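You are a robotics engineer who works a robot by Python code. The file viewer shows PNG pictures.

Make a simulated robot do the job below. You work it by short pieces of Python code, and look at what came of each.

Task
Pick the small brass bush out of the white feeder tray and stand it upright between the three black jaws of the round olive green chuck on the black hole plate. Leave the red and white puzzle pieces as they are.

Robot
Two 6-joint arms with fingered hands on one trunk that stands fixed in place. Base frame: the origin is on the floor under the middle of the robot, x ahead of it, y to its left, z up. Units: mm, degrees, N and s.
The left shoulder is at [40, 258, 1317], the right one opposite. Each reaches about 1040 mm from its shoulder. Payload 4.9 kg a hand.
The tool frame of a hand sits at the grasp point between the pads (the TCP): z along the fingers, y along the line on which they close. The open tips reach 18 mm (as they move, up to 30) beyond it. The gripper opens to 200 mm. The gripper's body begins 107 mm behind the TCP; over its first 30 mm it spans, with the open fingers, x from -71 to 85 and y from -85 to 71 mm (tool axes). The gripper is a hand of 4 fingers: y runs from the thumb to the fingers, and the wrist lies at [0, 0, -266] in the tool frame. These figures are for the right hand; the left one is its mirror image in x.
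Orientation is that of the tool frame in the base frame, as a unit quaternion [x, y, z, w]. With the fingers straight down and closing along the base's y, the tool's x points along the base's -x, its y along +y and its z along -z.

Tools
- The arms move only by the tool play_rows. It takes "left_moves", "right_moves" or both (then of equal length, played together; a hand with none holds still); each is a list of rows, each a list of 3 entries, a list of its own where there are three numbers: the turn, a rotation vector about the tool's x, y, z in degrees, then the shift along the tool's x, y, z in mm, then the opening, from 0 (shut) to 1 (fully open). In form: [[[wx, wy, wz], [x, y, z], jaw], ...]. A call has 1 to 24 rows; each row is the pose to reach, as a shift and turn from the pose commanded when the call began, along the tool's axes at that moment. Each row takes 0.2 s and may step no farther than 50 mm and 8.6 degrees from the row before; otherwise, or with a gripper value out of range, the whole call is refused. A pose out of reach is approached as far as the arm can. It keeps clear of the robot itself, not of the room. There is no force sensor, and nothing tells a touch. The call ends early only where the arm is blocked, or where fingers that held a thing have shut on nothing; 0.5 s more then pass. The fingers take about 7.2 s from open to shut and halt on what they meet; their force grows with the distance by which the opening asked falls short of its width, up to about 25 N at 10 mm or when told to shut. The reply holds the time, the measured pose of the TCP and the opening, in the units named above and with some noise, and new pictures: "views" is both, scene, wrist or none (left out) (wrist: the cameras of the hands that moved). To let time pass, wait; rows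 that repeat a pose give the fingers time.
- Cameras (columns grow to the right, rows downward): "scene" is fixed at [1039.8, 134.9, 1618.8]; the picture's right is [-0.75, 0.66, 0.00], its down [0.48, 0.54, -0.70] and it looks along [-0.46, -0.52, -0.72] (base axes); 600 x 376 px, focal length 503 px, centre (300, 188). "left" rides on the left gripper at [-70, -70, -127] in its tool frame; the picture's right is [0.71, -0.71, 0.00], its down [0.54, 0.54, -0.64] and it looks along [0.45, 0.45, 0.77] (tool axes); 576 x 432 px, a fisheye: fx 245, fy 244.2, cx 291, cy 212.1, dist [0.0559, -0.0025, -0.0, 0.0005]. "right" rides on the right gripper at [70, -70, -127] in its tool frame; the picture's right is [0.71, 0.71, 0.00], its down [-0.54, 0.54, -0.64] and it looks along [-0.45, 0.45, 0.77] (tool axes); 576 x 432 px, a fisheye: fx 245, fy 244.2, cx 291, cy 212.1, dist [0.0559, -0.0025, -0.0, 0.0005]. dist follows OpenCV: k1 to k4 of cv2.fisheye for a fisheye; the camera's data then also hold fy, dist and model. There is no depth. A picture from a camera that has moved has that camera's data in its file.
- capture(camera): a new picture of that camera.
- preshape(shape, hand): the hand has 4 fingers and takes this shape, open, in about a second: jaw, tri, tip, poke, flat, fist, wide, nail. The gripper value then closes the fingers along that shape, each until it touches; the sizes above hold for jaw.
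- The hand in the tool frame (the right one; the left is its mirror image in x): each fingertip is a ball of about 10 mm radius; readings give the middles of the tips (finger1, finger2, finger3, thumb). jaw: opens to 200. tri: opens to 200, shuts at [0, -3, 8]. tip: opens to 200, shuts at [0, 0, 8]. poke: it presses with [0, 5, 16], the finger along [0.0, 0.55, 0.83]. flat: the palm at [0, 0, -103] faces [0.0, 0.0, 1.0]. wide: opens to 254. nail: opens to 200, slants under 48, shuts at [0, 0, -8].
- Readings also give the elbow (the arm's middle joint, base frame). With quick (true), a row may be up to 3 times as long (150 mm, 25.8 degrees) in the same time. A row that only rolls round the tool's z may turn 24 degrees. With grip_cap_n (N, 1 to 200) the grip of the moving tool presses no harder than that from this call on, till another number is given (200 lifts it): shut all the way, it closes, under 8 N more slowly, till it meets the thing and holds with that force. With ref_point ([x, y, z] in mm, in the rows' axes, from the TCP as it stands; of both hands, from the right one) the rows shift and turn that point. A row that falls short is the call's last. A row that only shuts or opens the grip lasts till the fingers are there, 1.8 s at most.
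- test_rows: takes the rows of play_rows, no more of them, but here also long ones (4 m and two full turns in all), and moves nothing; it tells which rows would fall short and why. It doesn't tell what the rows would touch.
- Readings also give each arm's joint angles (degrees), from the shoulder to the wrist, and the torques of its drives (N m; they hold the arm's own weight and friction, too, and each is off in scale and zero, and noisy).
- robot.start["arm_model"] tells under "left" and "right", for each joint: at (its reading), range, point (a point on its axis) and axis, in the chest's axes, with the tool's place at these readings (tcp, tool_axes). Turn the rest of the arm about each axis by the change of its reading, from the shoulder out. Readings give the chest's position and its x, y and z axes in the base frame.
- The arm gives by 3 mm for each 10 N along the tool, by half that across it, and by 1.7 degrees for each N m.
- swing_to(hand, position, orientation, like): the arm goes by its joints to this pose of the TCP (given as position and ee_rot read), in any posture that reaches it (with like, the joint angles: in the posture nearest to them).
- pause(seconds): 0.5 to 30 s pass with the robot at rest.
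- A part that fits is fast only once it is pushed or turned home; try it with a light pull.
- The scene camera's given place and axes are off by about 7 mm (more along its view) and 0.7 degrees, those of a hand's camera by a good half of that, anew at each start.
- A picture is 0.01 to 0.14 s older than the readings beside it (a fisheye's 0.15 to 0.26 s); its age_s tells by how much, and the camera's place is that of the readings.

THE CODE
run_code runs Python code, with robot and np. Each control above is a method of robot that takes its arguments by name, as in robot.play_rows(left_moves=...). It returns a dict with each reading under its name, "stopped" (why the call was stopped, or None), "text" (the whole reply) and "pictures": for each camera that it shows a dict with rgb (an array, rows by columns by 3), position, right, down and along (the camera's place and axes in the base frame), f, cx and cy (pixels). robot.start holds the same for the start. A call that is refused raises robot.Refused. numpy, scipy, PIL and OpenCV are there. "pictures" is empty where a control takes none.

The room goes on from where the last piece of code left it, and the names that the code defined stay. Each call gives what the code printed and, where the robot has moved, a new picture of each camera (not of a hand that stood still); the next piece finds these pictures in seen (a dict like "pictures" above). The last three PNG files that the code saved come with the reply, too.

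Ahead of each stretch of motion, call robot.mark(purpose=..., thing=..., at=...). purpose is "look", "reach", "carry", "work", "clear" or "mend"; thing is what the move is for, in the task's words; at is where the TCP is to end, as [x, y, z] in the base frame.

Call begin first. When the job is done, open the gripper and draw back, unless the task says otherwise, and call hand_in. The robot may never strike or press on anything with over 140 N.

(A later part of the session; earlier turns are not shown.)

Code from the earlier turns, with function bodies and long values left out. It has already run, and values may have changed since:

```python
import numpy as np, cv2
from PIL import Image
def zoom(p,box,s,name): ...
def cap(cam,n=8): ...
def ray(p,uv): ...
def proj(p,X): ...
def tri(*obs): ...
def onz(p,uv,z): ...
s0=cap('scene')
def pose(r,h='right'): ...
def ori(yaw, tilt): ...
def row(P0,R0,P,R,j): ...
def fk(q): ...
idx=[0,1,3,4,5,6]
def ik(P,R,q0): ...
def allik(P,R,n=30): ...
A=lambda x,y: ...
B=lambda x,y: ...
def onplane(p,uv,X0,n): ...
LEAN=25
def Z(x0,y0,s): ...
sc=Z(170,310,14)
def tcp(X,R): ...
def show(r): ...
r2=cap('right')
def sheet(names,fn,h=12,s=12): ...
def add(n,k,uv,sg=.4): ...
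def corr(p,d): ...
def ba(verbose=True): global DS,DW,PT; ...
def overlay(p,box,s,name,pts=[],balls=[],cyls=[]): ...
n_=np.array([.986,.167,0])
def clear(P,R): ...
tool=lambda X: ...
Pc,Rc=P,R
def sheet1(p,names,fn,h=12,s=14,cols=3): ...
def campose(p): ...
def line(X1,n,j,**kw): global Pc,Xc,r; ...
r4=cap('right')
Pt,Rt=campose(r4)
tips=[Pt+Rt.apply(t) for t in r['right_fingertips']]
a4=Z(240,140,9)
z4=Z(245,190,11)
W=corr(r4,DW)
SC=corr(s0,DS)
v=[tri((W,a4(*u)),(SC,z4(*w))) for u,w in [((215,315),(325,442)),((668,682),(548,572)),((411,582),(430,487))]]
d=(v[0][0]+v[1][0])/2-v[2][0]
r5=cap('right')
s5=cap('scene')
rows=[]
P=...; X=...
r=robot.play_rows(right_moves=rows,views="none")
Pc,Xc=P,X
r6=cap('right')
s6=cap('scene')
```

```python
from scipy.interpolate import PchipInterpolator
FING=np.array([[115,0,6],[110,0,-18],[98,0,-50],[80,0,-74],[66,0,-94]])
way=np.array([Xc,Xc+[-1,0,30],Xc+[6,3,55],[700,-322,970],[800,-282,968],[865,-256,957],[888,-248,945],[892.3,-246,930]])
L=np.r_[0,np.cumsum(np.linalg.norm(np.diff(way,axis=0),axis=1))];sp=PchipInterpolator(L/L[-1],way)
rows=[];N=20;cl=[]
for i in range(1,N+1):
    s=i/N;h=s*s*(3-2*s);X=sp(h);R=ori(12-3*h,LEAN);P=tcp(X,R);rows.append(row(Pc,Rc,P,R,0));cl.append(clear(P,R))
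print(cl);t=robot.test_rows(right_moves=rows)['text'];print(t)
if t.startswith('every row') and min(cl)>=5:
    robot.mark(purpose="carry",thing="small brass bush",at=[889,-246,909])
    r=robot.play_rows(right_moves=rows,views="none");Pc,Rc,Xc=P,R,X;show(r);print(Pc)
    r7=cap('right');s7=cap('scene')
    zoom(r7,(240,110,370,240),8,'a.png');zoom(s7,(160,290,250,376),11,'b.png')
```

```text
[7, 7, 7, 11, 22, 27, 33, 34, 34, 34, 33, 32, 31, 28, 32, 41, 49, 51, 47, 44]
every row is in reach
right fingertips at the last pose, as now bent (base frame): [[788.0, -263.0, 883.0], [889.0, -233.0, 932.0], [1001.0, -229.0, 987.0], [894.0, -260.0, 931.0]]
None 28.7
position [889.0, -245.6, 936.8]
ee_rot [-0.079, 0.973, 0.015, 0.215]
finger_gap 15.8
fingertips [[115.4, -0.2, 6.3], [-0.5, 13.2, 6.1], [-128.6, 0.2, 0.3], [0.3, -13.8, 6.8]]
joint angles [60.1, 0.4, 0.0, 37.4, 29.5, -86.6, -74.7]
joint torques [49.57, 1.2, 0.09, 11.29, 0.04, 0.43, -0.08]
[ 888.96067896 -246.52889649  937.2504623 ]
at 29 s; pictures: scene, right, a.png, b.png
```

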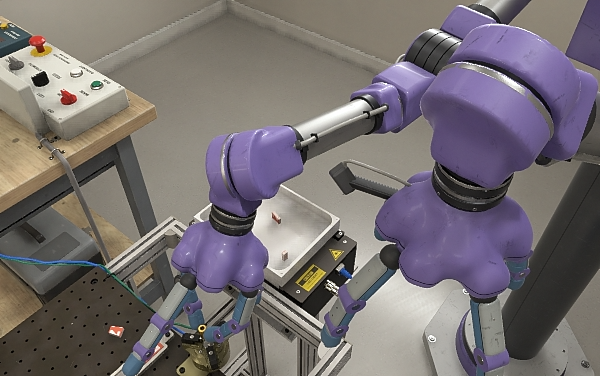

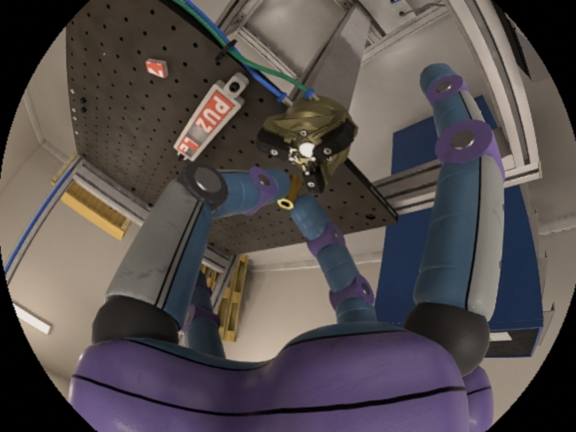

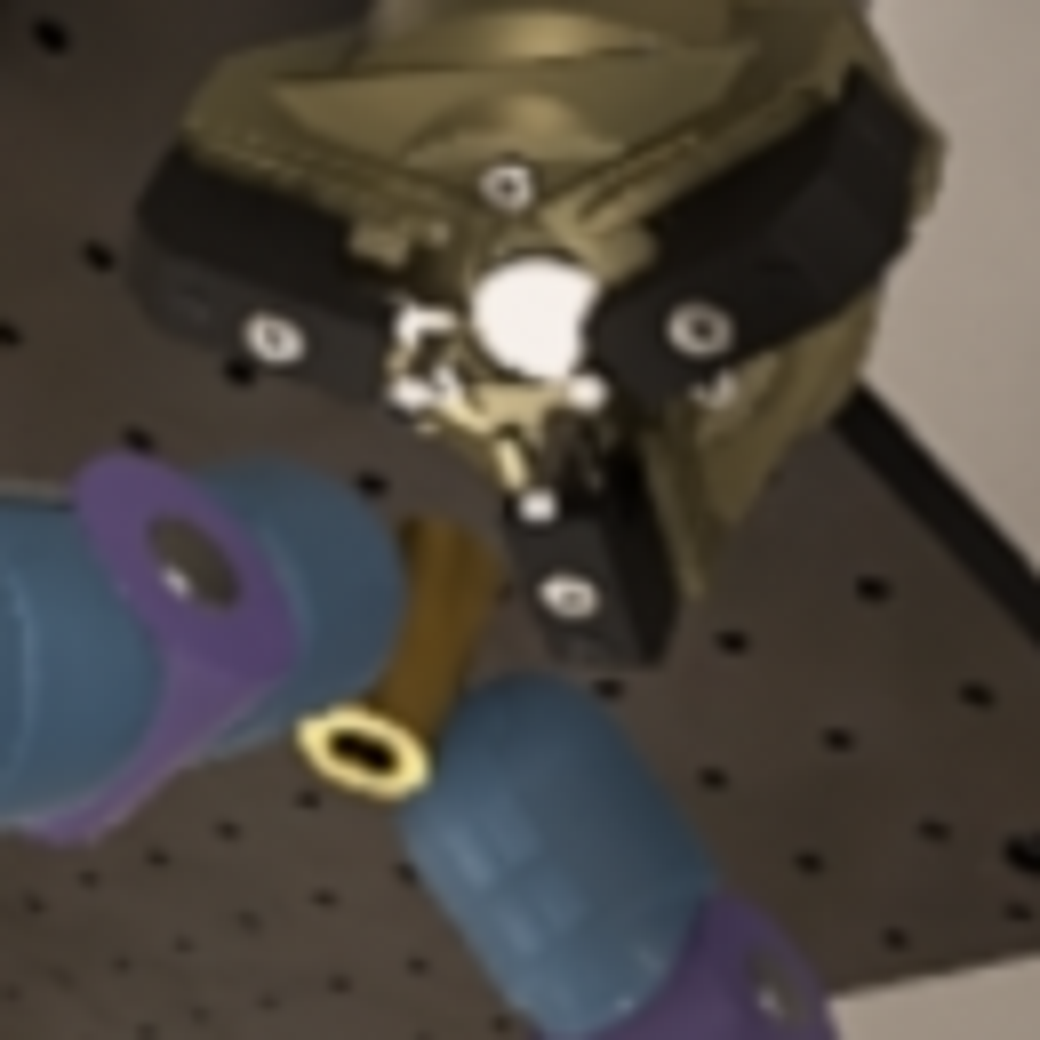

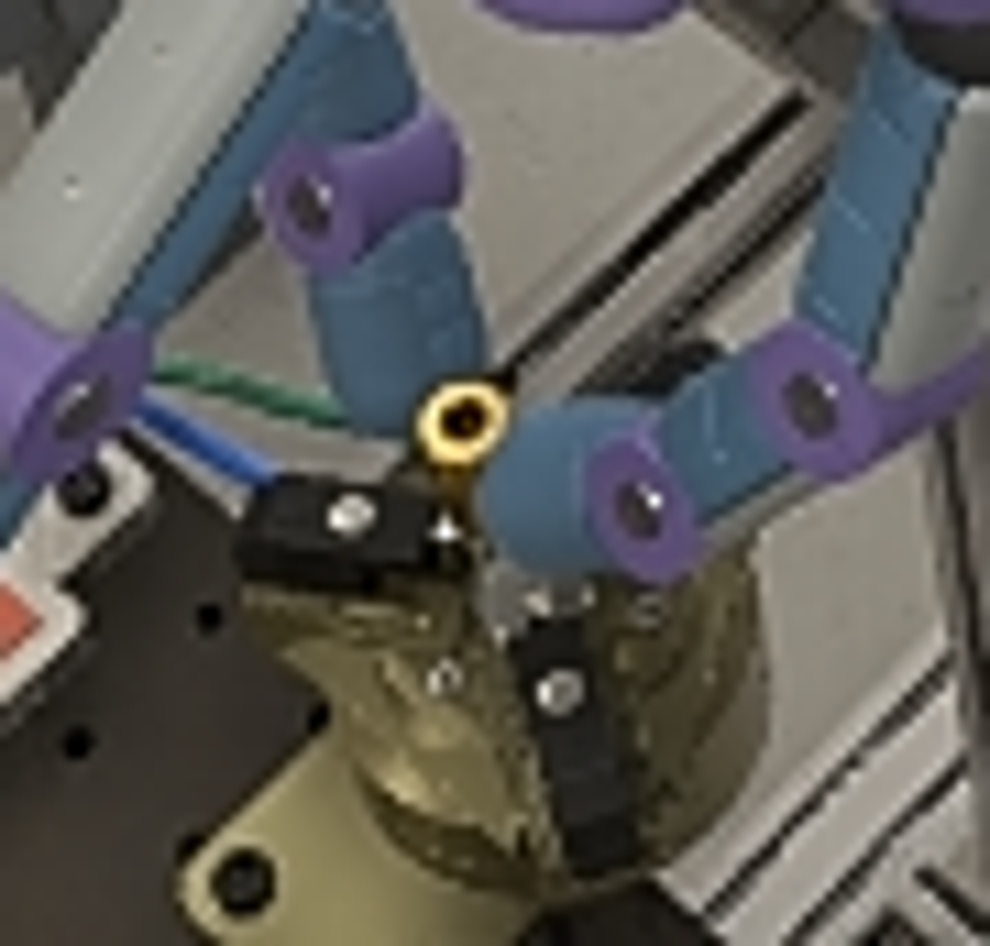

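```python
a7=Z(240,110,8);z7=Z(160,290,11);W=corr(r7,DW);SC=corr(s0,DS)
F={}
for n,u,w in [('j1',(274,338),(305,373)),('j2',(701,330),(678,255)),('j3',(569,596),(572,598)),('p1',(409,393),(428,390)),('p2',(586,391),(590,338)),('p3',(537,506),(550,480)),('disc',(538,318),(537,472)),('k1',(507,187),(497,342))]:
    F[n],e=tri((W,a7(*u)),(SC,sc(*w)));print(n,F[n],e)
F['top'],e=tri((W,a7(363,751)),(SC,z7(462,421)));print('top',F['top'],e)
cj=(F['j1']+F['j2']+F['j3'])/3;cp=(F['p1']+F['p2']+F['p3'])/3;print(cj,cp,[np.linalg.norm(F[k]-cp).round(1) for k in ('p1','p2','p3')],[np.degrees(np.arctan2(*(F[k]-cj)[[1,0]])).round(1) for k in ('j1','j2','j3')])
Pt,Rt=campose(r7);print('top in tool',Rt.inv().apply(F['top']-Pt),Pt)
tips=[Pt+Rt.apply(t) for t in r['right_fingertips']];print(tips[1],tips[3])
overlay(W,(260,125,340,220),12,'a.png',cyls=[(F['top'],6,22),(F['disc'],8,0)],pts=[F[k] for k in F])
overlay(corr(s7,DS),(180,310,230,365),18,'b.png',cyls=[(F['top'],6,22),(F['disc'],8,0)],pts=[F[k] for k in F])
g=(255*(r7['rgb']/255.)**.55).astype(np.uint8);zoom(g,(250,115,360,200),11,'c.png')
```

```text
j1 [ 907.3 -264.7  894. ] [0.7, 0.7]
j2 [ 867.9 -249.3  893.7] [0.7, 0.7]
j3 [ 900.4 -223.1  894.3] [0.6, 0.6]
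p1 [ 898.4 -253.7  894.5] [0.7, 0.7]
p2 [ 881.5 -247.2  894.4] [0.5, 0.5]
p3 [ 894.8 -236.   894.8] [0.2, 0.2]
disc [ 892.3 -246.4  878.6] [0.1, 0.1]
k1 [ 886.  -261.9  878.6] [0.9, 0.9]
top [ 895.4 -245.1  932.2] [0.7, 0.7]
[ 891.86666667 -245.7         894.        ] [ 891.56666667 -245.63333333  894.56666667] [np.float64(10.6), np.float64(10.2), np.float64(10.2)] [np.float64(-50.9), np.float64(-171.5), np.float64(69.3)]
top in tool [-4.87673781 -0.38915866  6.90539535] [ 888.10034434 -245.88164124  936.40981772]
[ 888.95895223 -232.3863978   931.03941766] [ 892.88299176 -259.10656465  930.16500511]
at 29 s; pictures: a.png, b.png, c.png
```

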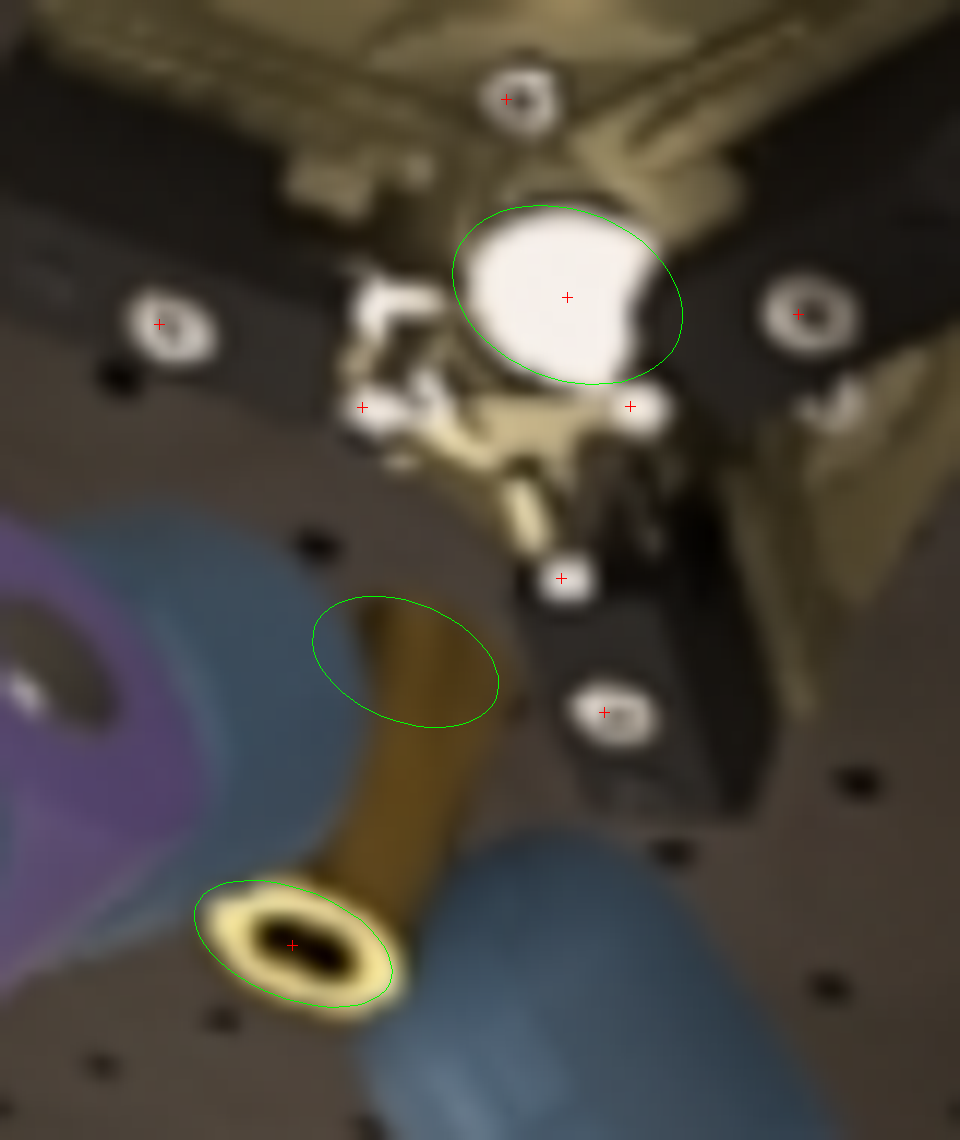

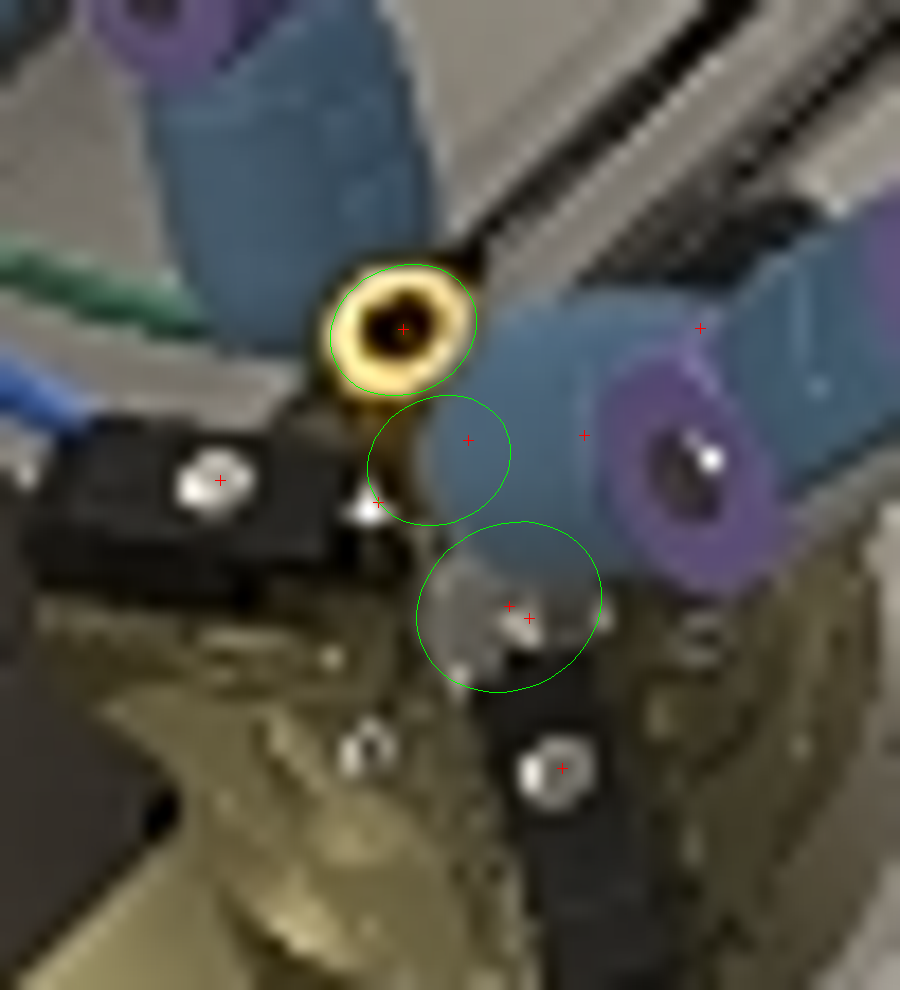

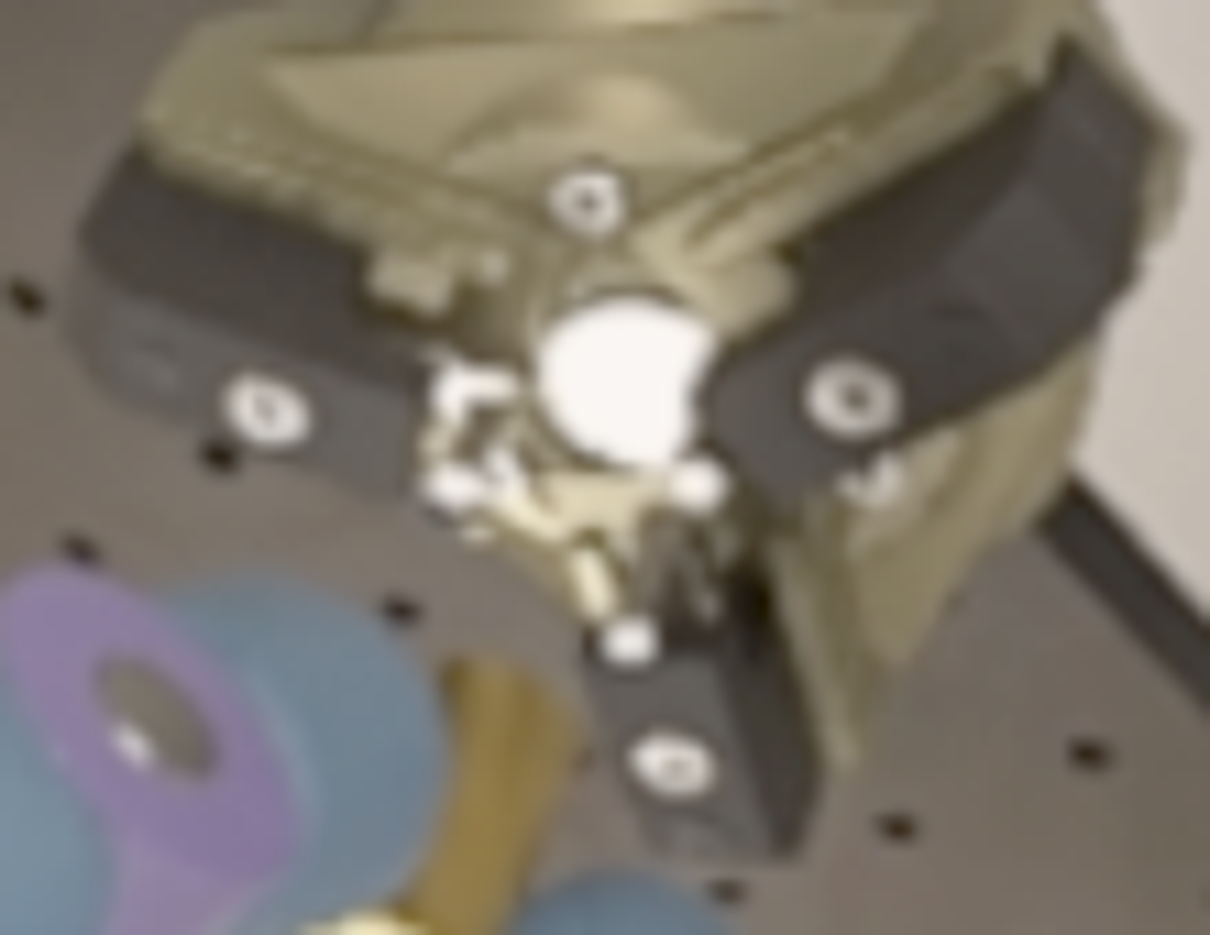

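```python
rows=[]
for f,dz in [(.3,1.5),(.7,5),(1,10),(1,15),(1,19.5),(1,23),(1,25.5),(1,26.5)]:
    X=Xc+[-3.6*f,-.7*f,-dz];P=tcp(X,Rc);rows.append(row(Pc,Rc,P,Rc,0))
robot.mark(purpose="carry",thing="small brass bush",at=[885,-247,907])
r=robot.play_rows(right_moves=rows,views="none");Pc,Xc=P,X;show(r);print(Pc)
r8=cap('right');s8=cap('scene')
gam=lambda p:(255*(p['rgb']/255.)**.7).astype(np.uint8)
zoom(gam(r8),(245,140,345,235),11,'a.png');zoom(gam(s8),(175,310,240,370),16,'b.png')
```

```text
None 30.5
position [886.1, -246.5, 913.6]
ee_rot [-0.079, 0.973, 0.016, 0.216]
finger_gap 16.0
fingertips [[115.4, -0.2, 6.3], [-0.5, 13.2, 6.1], [-128.6, 0.2, 0.3], [0.3, -13.8, 6.8]]
joint angles [58.5, 0.5, 0.0, 36.8, 28.5, -83.7, -76.0]
joint torques [45.39, 0.07, 0.12, 10.05, -0.09, 0.46, -0.2]
[ 885.36067896 -247.22889649  910.7504623 ]
at 31 s; pictures: scene, right, a.png, b.png
```

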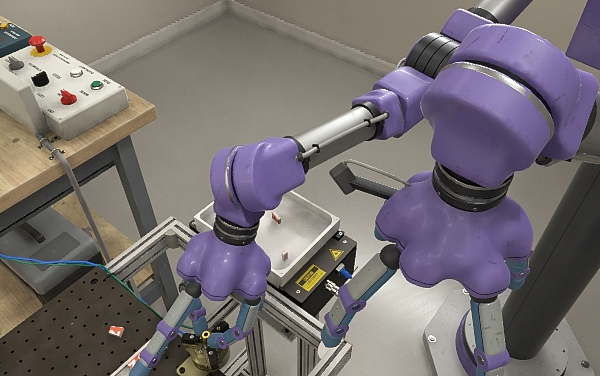

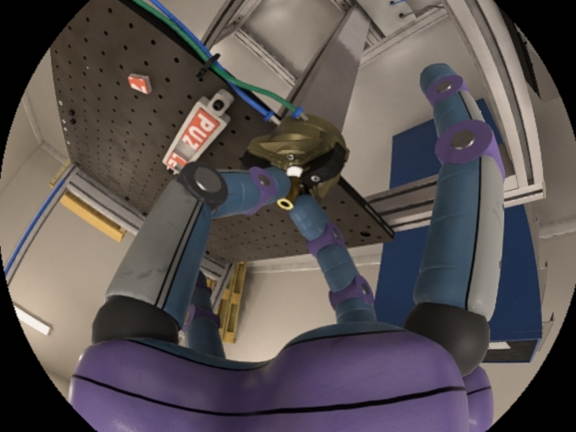

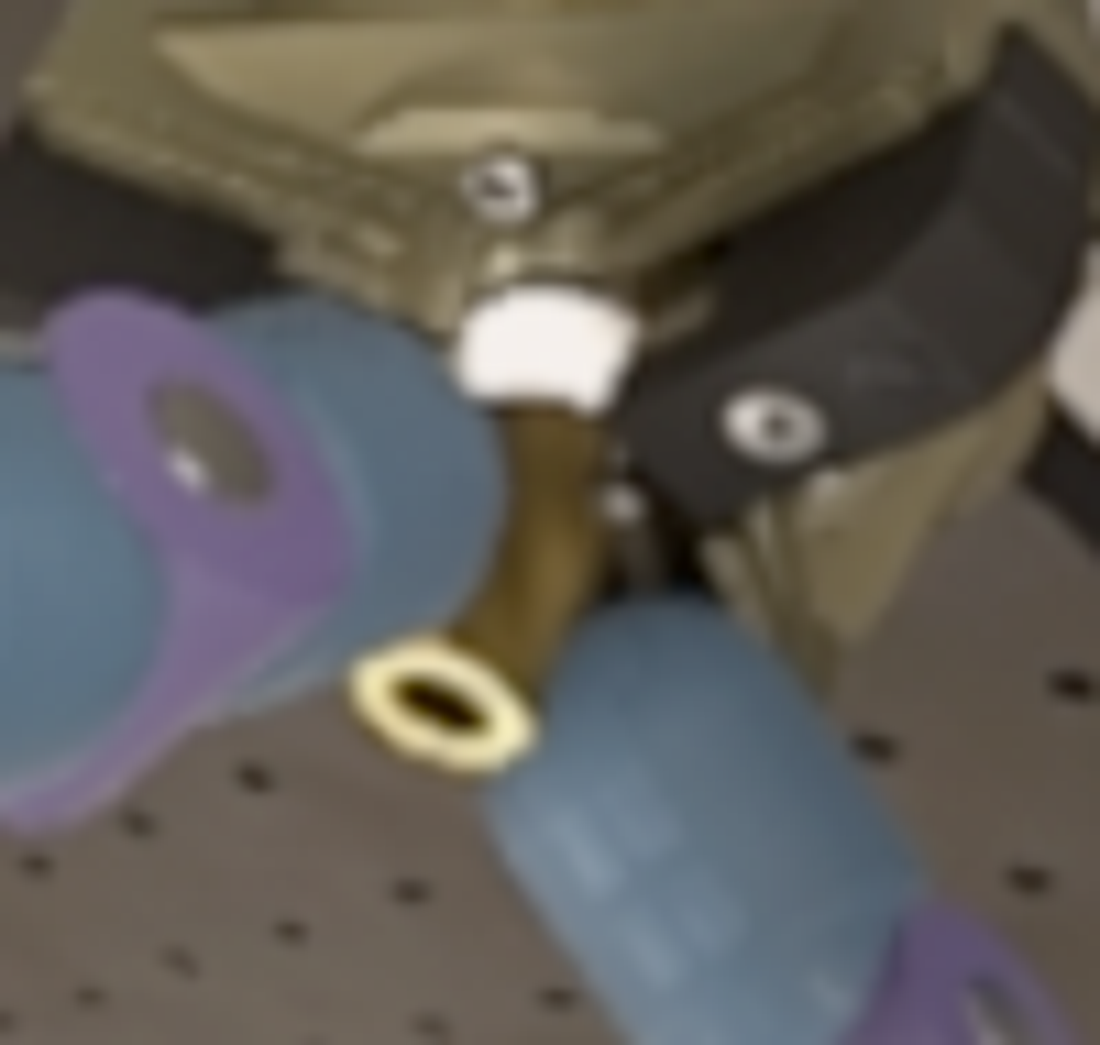

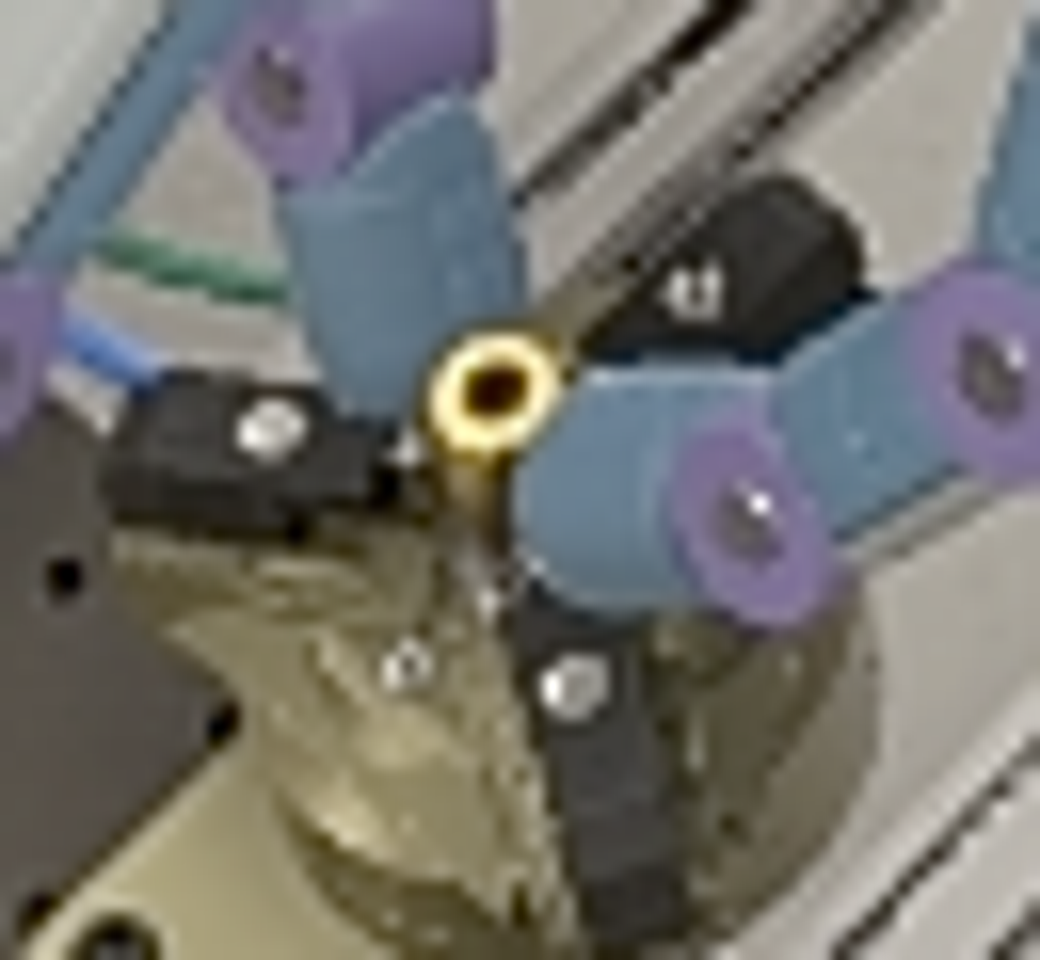

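```python
a8=Z(245,140,11);z8_=Z(175,310,16);W=corr(r8,DW)
G={}
for n,u,w in [('j2',a8(773,425),sc(678,255)),('p2',a8(624,501),sc(590,338)),('k1',a8(499,188),sc(497,342)),('top',a8(441,706),z8_(493,392))]:
    G[n],e=tri((W,u),(SC,w));print(n,G[n],e,G[n]-F[n])
off=np.mean([G[n]-F[n] for n in ('j2','p2','k1')],0);T=G['top']-off;print('top rel. seat',T-[891.8,-245.8,878.6])
print(campose(r8)[0],a8(441,706),a7(363,751))
print(fk(r['right_joint angles'])[0],fk([60.1,0.4,0,37.4,29.5,-86.6,-74.7])[0])
```

```text
j2 [ 868.3 -248.7  895. ] [0.6, 0.6] [0.4 0.6 1.3]
p2 [ 881.4 -246.4  895.5] [0.9, 0.9] [-0.1  0.8  1.1]
k1 [ 886.3 -261.2  879.9] [0.8, 0.8] [0.3 0.7 1.3]
top [ 892.  -245.3  908.8] [0.7, 0.7] [ -3.4  -0.2 -23.4]
top rel. seat [ 1.13686838e-13 -2.00000000e-01  2.89666667e+01]
[ 885.56246265 -245.21356271  911.97622789] (284.5909090909091, 203.6818181818182) (284.875, 203.375)
[ 885.54239729 -247.02843391  913.16829314] [ 889.24520965 -245.56228993  937.74253585]
at 31 s; pictures: none, as the robot has not moved
```

```python
line(Xc+[0,0,-3.5],3,0)
r9=cap('right');s9=cap('scene');print(Pc,campose(r9)[0],fk(r['right_joint angles'])[0])
zoom(gam(r9),(245,140,345,235),11,'a.png');zoom(gam(s9),(175,310,240,370),16,'b.png')
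```

```text
None 31.3
position [886.0, -246.5, 913.3]
ee_rot [-0.08, 0.973, 0.017, 0.218]
finger_gap 16.3
fingertips [[115.4, -0.2, 6.3], [-0.3, 13.2, 5.2], [-128.6, 0.2, 0.3], [0.3, -13.8, 6.8]]
joint angles [58.3, 0.5, 0.0, 37.1, 28.5, -83.6, -76.2]
joint torques [41.74, 0.64, 0.48, 8.58, -0.43, 0.47, -0.01]
[ 885.36067896 -247.22889649  907.2504623 ] [ 885.01712366 -246.25843515  912.88658147] [ 885.70194555 -246.87296456  913.05498311]
at 31 s; pictures: scene, a.png, b.png
```

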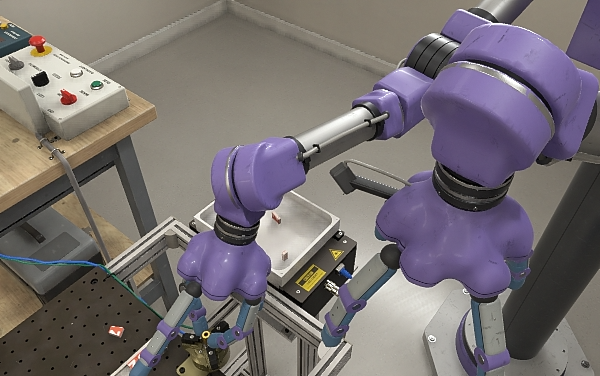

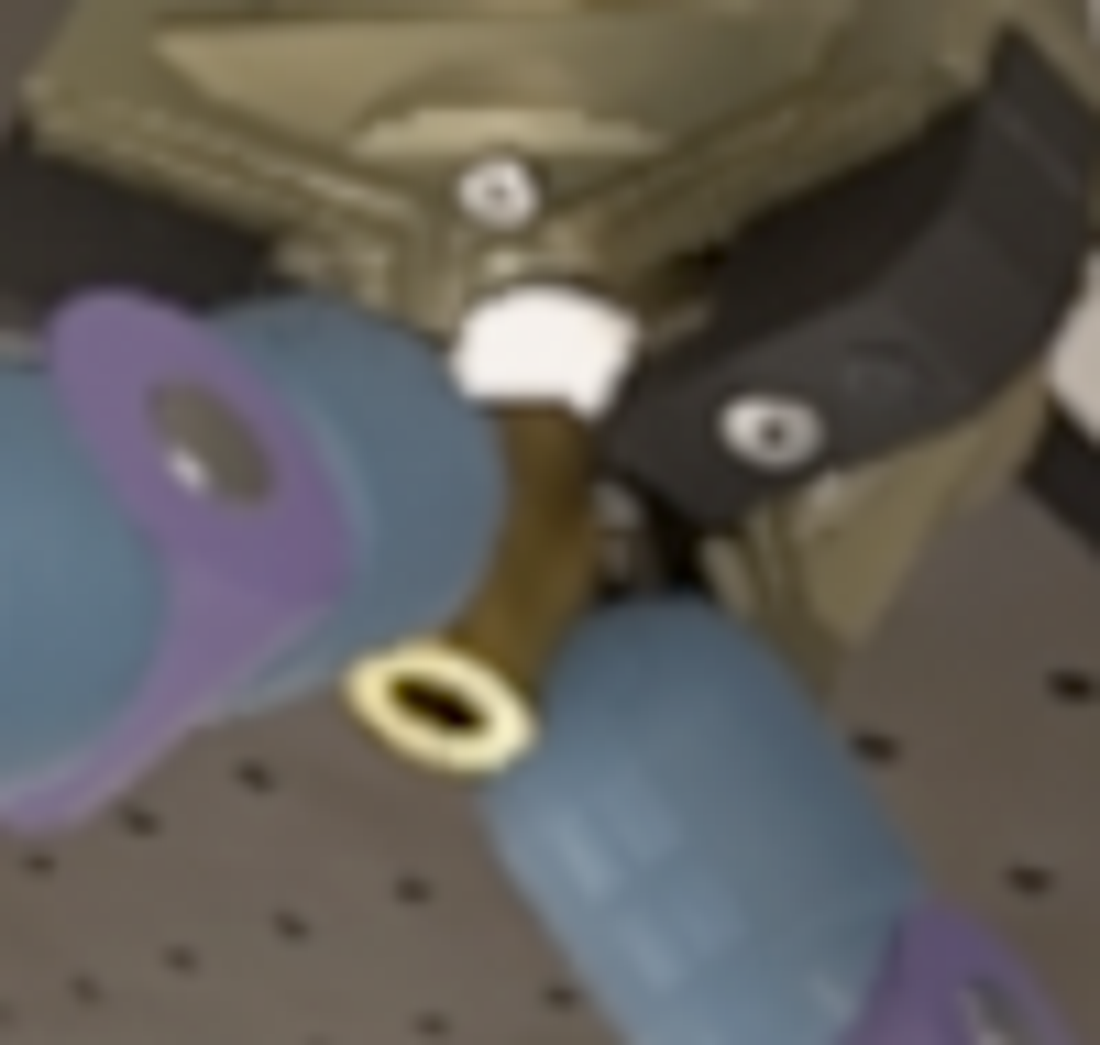

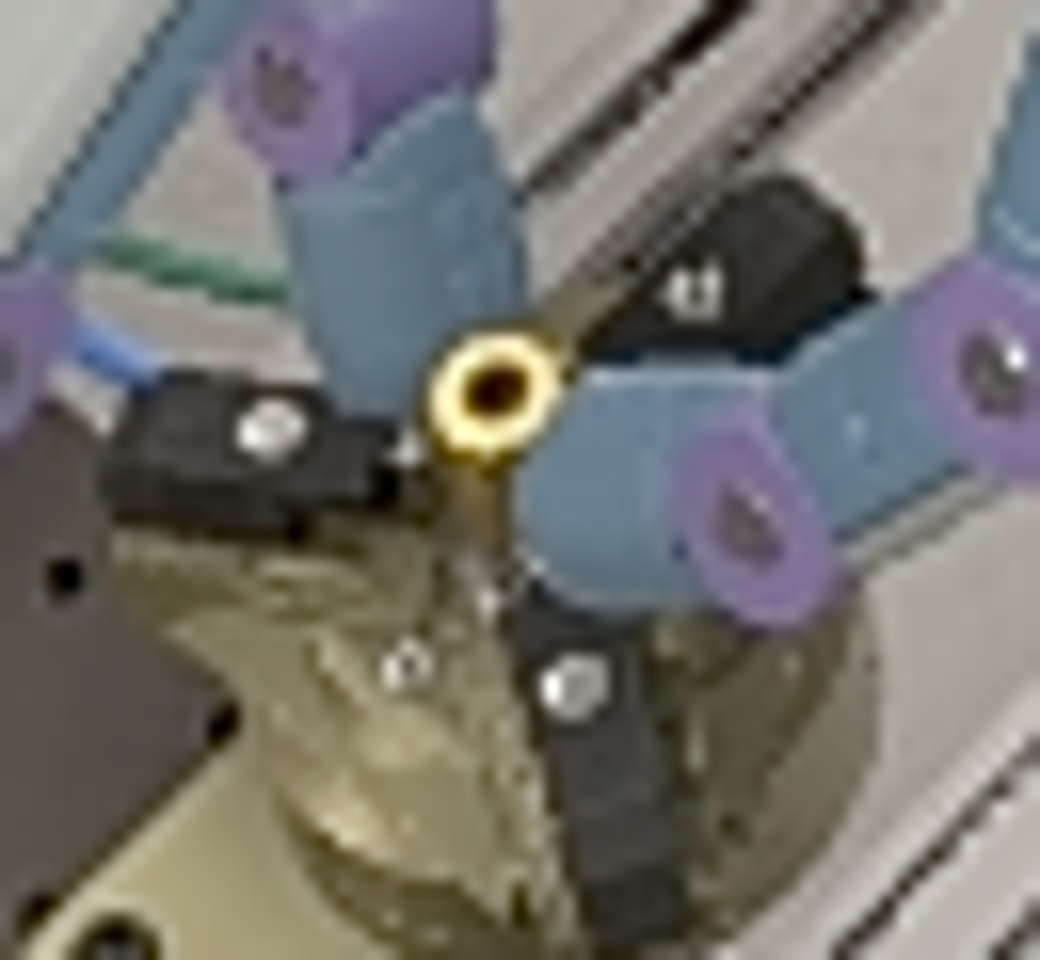

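```python
W7=corr(r7,DW);o12=Z(260,125,12)
C=np.mean([onz(W7,a7(*u),894.5) for u in [(409,393),(586,391),(537,506)]],0);print(C)
u1=np.array([np.cos(np.radians(-51)),np.sin(np.radians(-51)),0]);v1=np.cross([0,0,1],u1)
for z in (882,885,888):
    print(z,[(round((onz(W7,o12(*u),z)-C)@u1,1),round((onz(W7,o12(*u),z)-C)@v1,1)) for u in [(362,285),(445,297),(368,335),(428,378),(445,415)]])
def ortho(p,z,C,half=30,s=14):
    g=np.arange(-half,half,1/s);xx,yy=np.meshgrid(g,-g)
    uv=proj(p,np.stack([C[0]+xx.ravel(),C[1]+yy.ravel(),np.full(xx.size,z)],1)).reshape(*xx.shape,2).astype(np.float32)
    im=cv2.remap(gam(p),uv[...,0],uv[...,1],cv2.INTER_CUBIC);cv2.circle(im,(half*s,half*s),6*s,(0,255,0),1);return im
C0=np.array([891.8,-245.8])
Image.fromarray(np.vstack([np.hstack([ortho(W7,z,C,22),ortho(SC,z,C0,22)]) for z in (885.5,878.6)])).save('a.png')
zoom(gam(r2),(58,92,90,130),28,'b.png')
zoom(gam(r7),(282,135,325,180),24,'c.png')
q=np.array(r['right_joint angles']);Pq,Rq,_=fk(q)
for nm,t in [('bush',[4,0,27]),('f2',[4,14,17]),('th',[4,-14,17]),('f1',[119,0,15])]:
    J=[]
    for i in idx:
        dq=q.copy();dq[i]+=.01;p_,r_,_=fk(dq);J.append((p_+r_.apply(t)-Pq-Rq.apply(t))/np.radians(.01)/1000)
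    J=np.array(J);dt=np.array([41.74-49.57,.64-1.2,8.58-11.29,-.43-.04,.47-.43,-.01+.08]);w=1/np.array([.7,.7,.4,.1,.1,.1])
    f=np.linalg.lstsq(-J*w[:,None],dt*w,rcond=None);print(nm,f[0].round(1),f[1].round(1),(-J@f[0]).round(2))
```

```text
[ 891.18561965 -245.33794308  894.5       ]
882 [(np.float64(14.6), np.float64(2.7)), (np.float64(9.1), np.float64(1.0)), (np.float64(13.3), np.float64(7.1)), (np.float64(8.4), np.float64(9.0)), (np.float64(6.5), np.float64(12.0))]
885 [(np.float64(14.3), np.float64(-0.4)), (np.float64(8.9), np.float64(-2.1)), (np.float64(13.0), np.float64(3.9)), (np.float64(8.2), np.float64(5.8)), (np.float64(6.3), np.float64(8.6))]
888 [(np.float64(14.0), np.float64(-3.5)), (np.float64(8.7), np.float64(-5.2)), (np.float64(12.7), np.float64(0.7)), (np.float64(8.1), np.float64(2.5)), (np.float64(6.2), np.float64(5.3))]
bush [-5.2  0.7  9.8] [17.3] [-6.09  0.77 -3.7  -0.38  0.04 -0.01]
f2 [-5.2  0.3  9.8] [15.5] [-6.12  0.5  -3.71 -0.4   0.05  0.  ]
th [-5.2  1.2  9.7] [20.] [-6.05  1.07 -3.69 -0.35  0.03 -0.01]
f1 [-1.2  1.   9.4] [18.7] [-6.48  0.84 -3.52 -0.3   0.03 -0.13]
at 31 s; pictures: a.png, b.png, c.png
```

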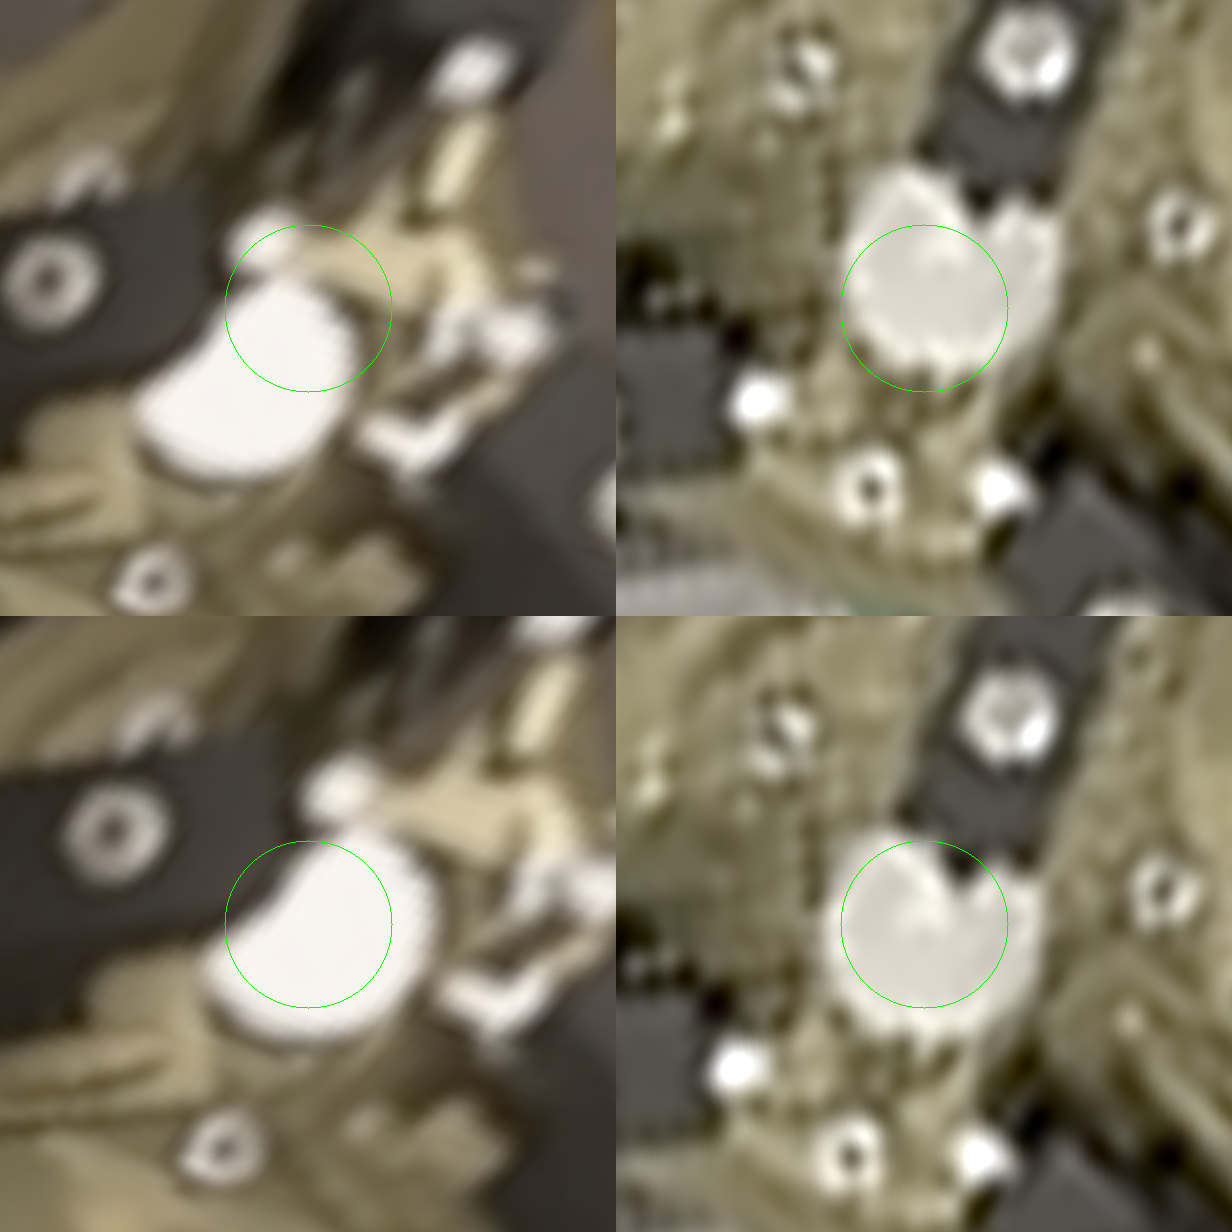

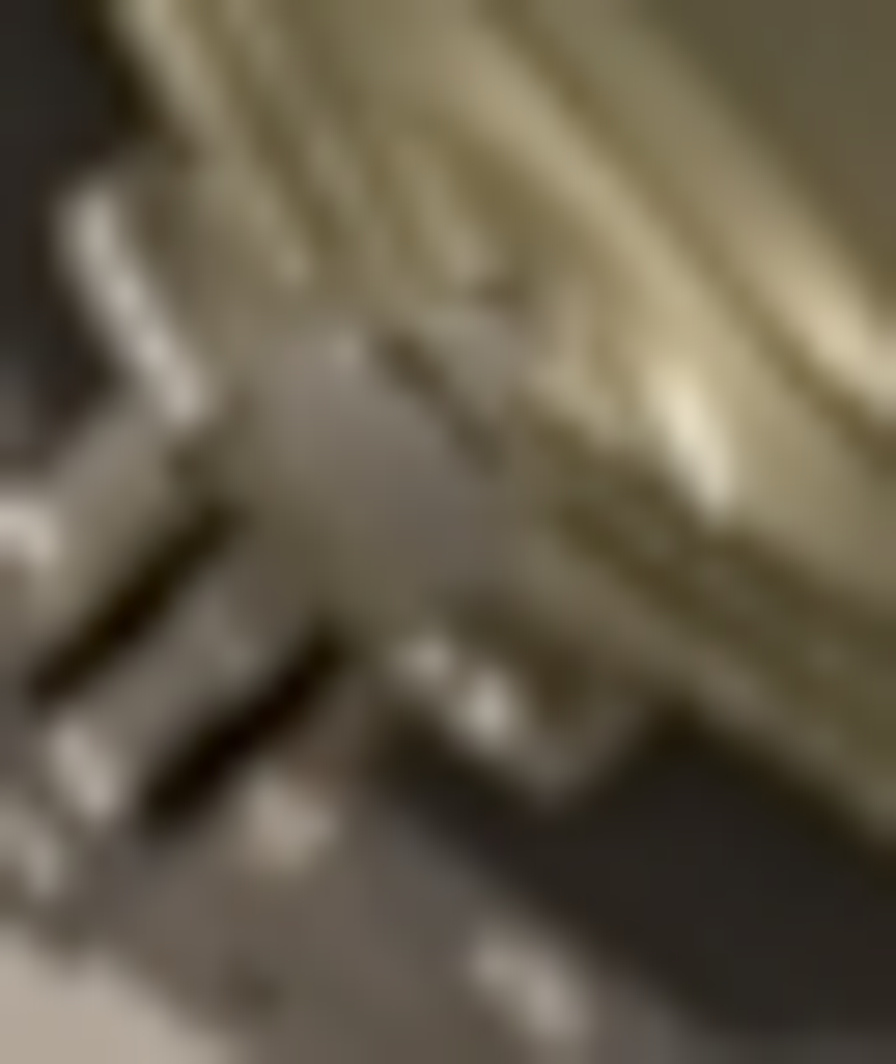

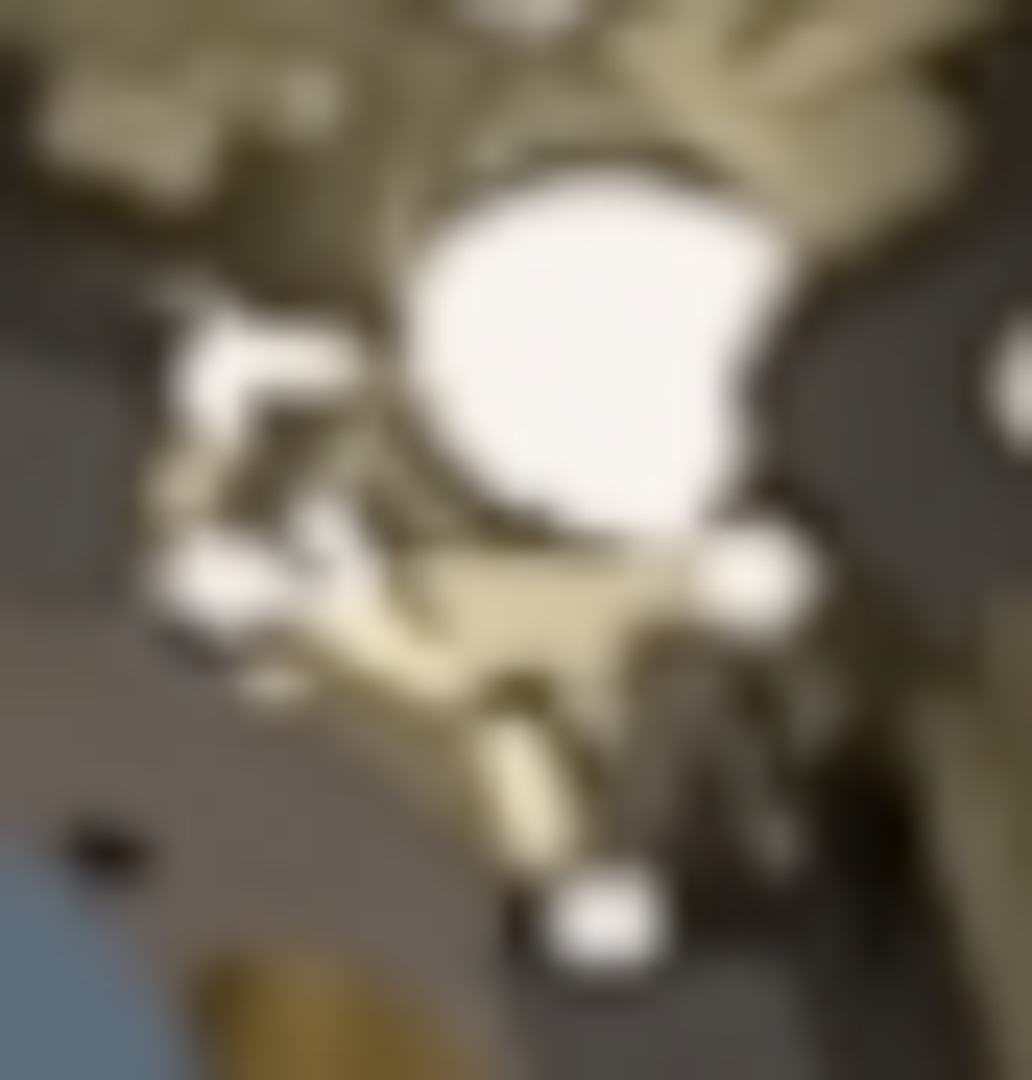

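```python
robot.mark(purpose="clear",thing="small brass bush",at=[885,-247,913])
rows=[]
for dz,j in [(3,0),(5.6,0),(5.6,.05),(5.6,.08),(5.6,.105),(5.6,.135)]:
    X=Xc+[0,0,dz];P=tcp(X,Rc);rows.append(row(Pc,Rc,P,Rc,j))
r=robot.play_rows(right_moves=rows,views="none");Pc,Xc=P,X;show(r);print(Pc)
r10=cap('right');s10=cap('scene')
zoom(gam(r10),(245,140,345,235),11,'a.png');zoom(gam(s10),(175,310,240,370),16,'b.png')
```

```text
None 33.4
position [885.2, -246.9, 912.3]
ee_rot [-0.079, 0.973, 0.016, 0.215]
finger_gap 26.8
fingertips [[129.6, -0.5, -1.4], [-0.6, 20.4, 6.8], [-135.5, 0.1, -3.8], [-0.2, -21.4, 6.5]]
joint angles [58.6, 0.5, 0.0, 36.6, 28.5, -83.7, -76.0]
joint torques [47.33, 0.12, -0.27, 11.69, 0.01, 0.33, -0.09]
[ 885.36067896 -247.22889649  912.8504623 ]
at 33 s; pictures: scene, right, a.png, b.png
```

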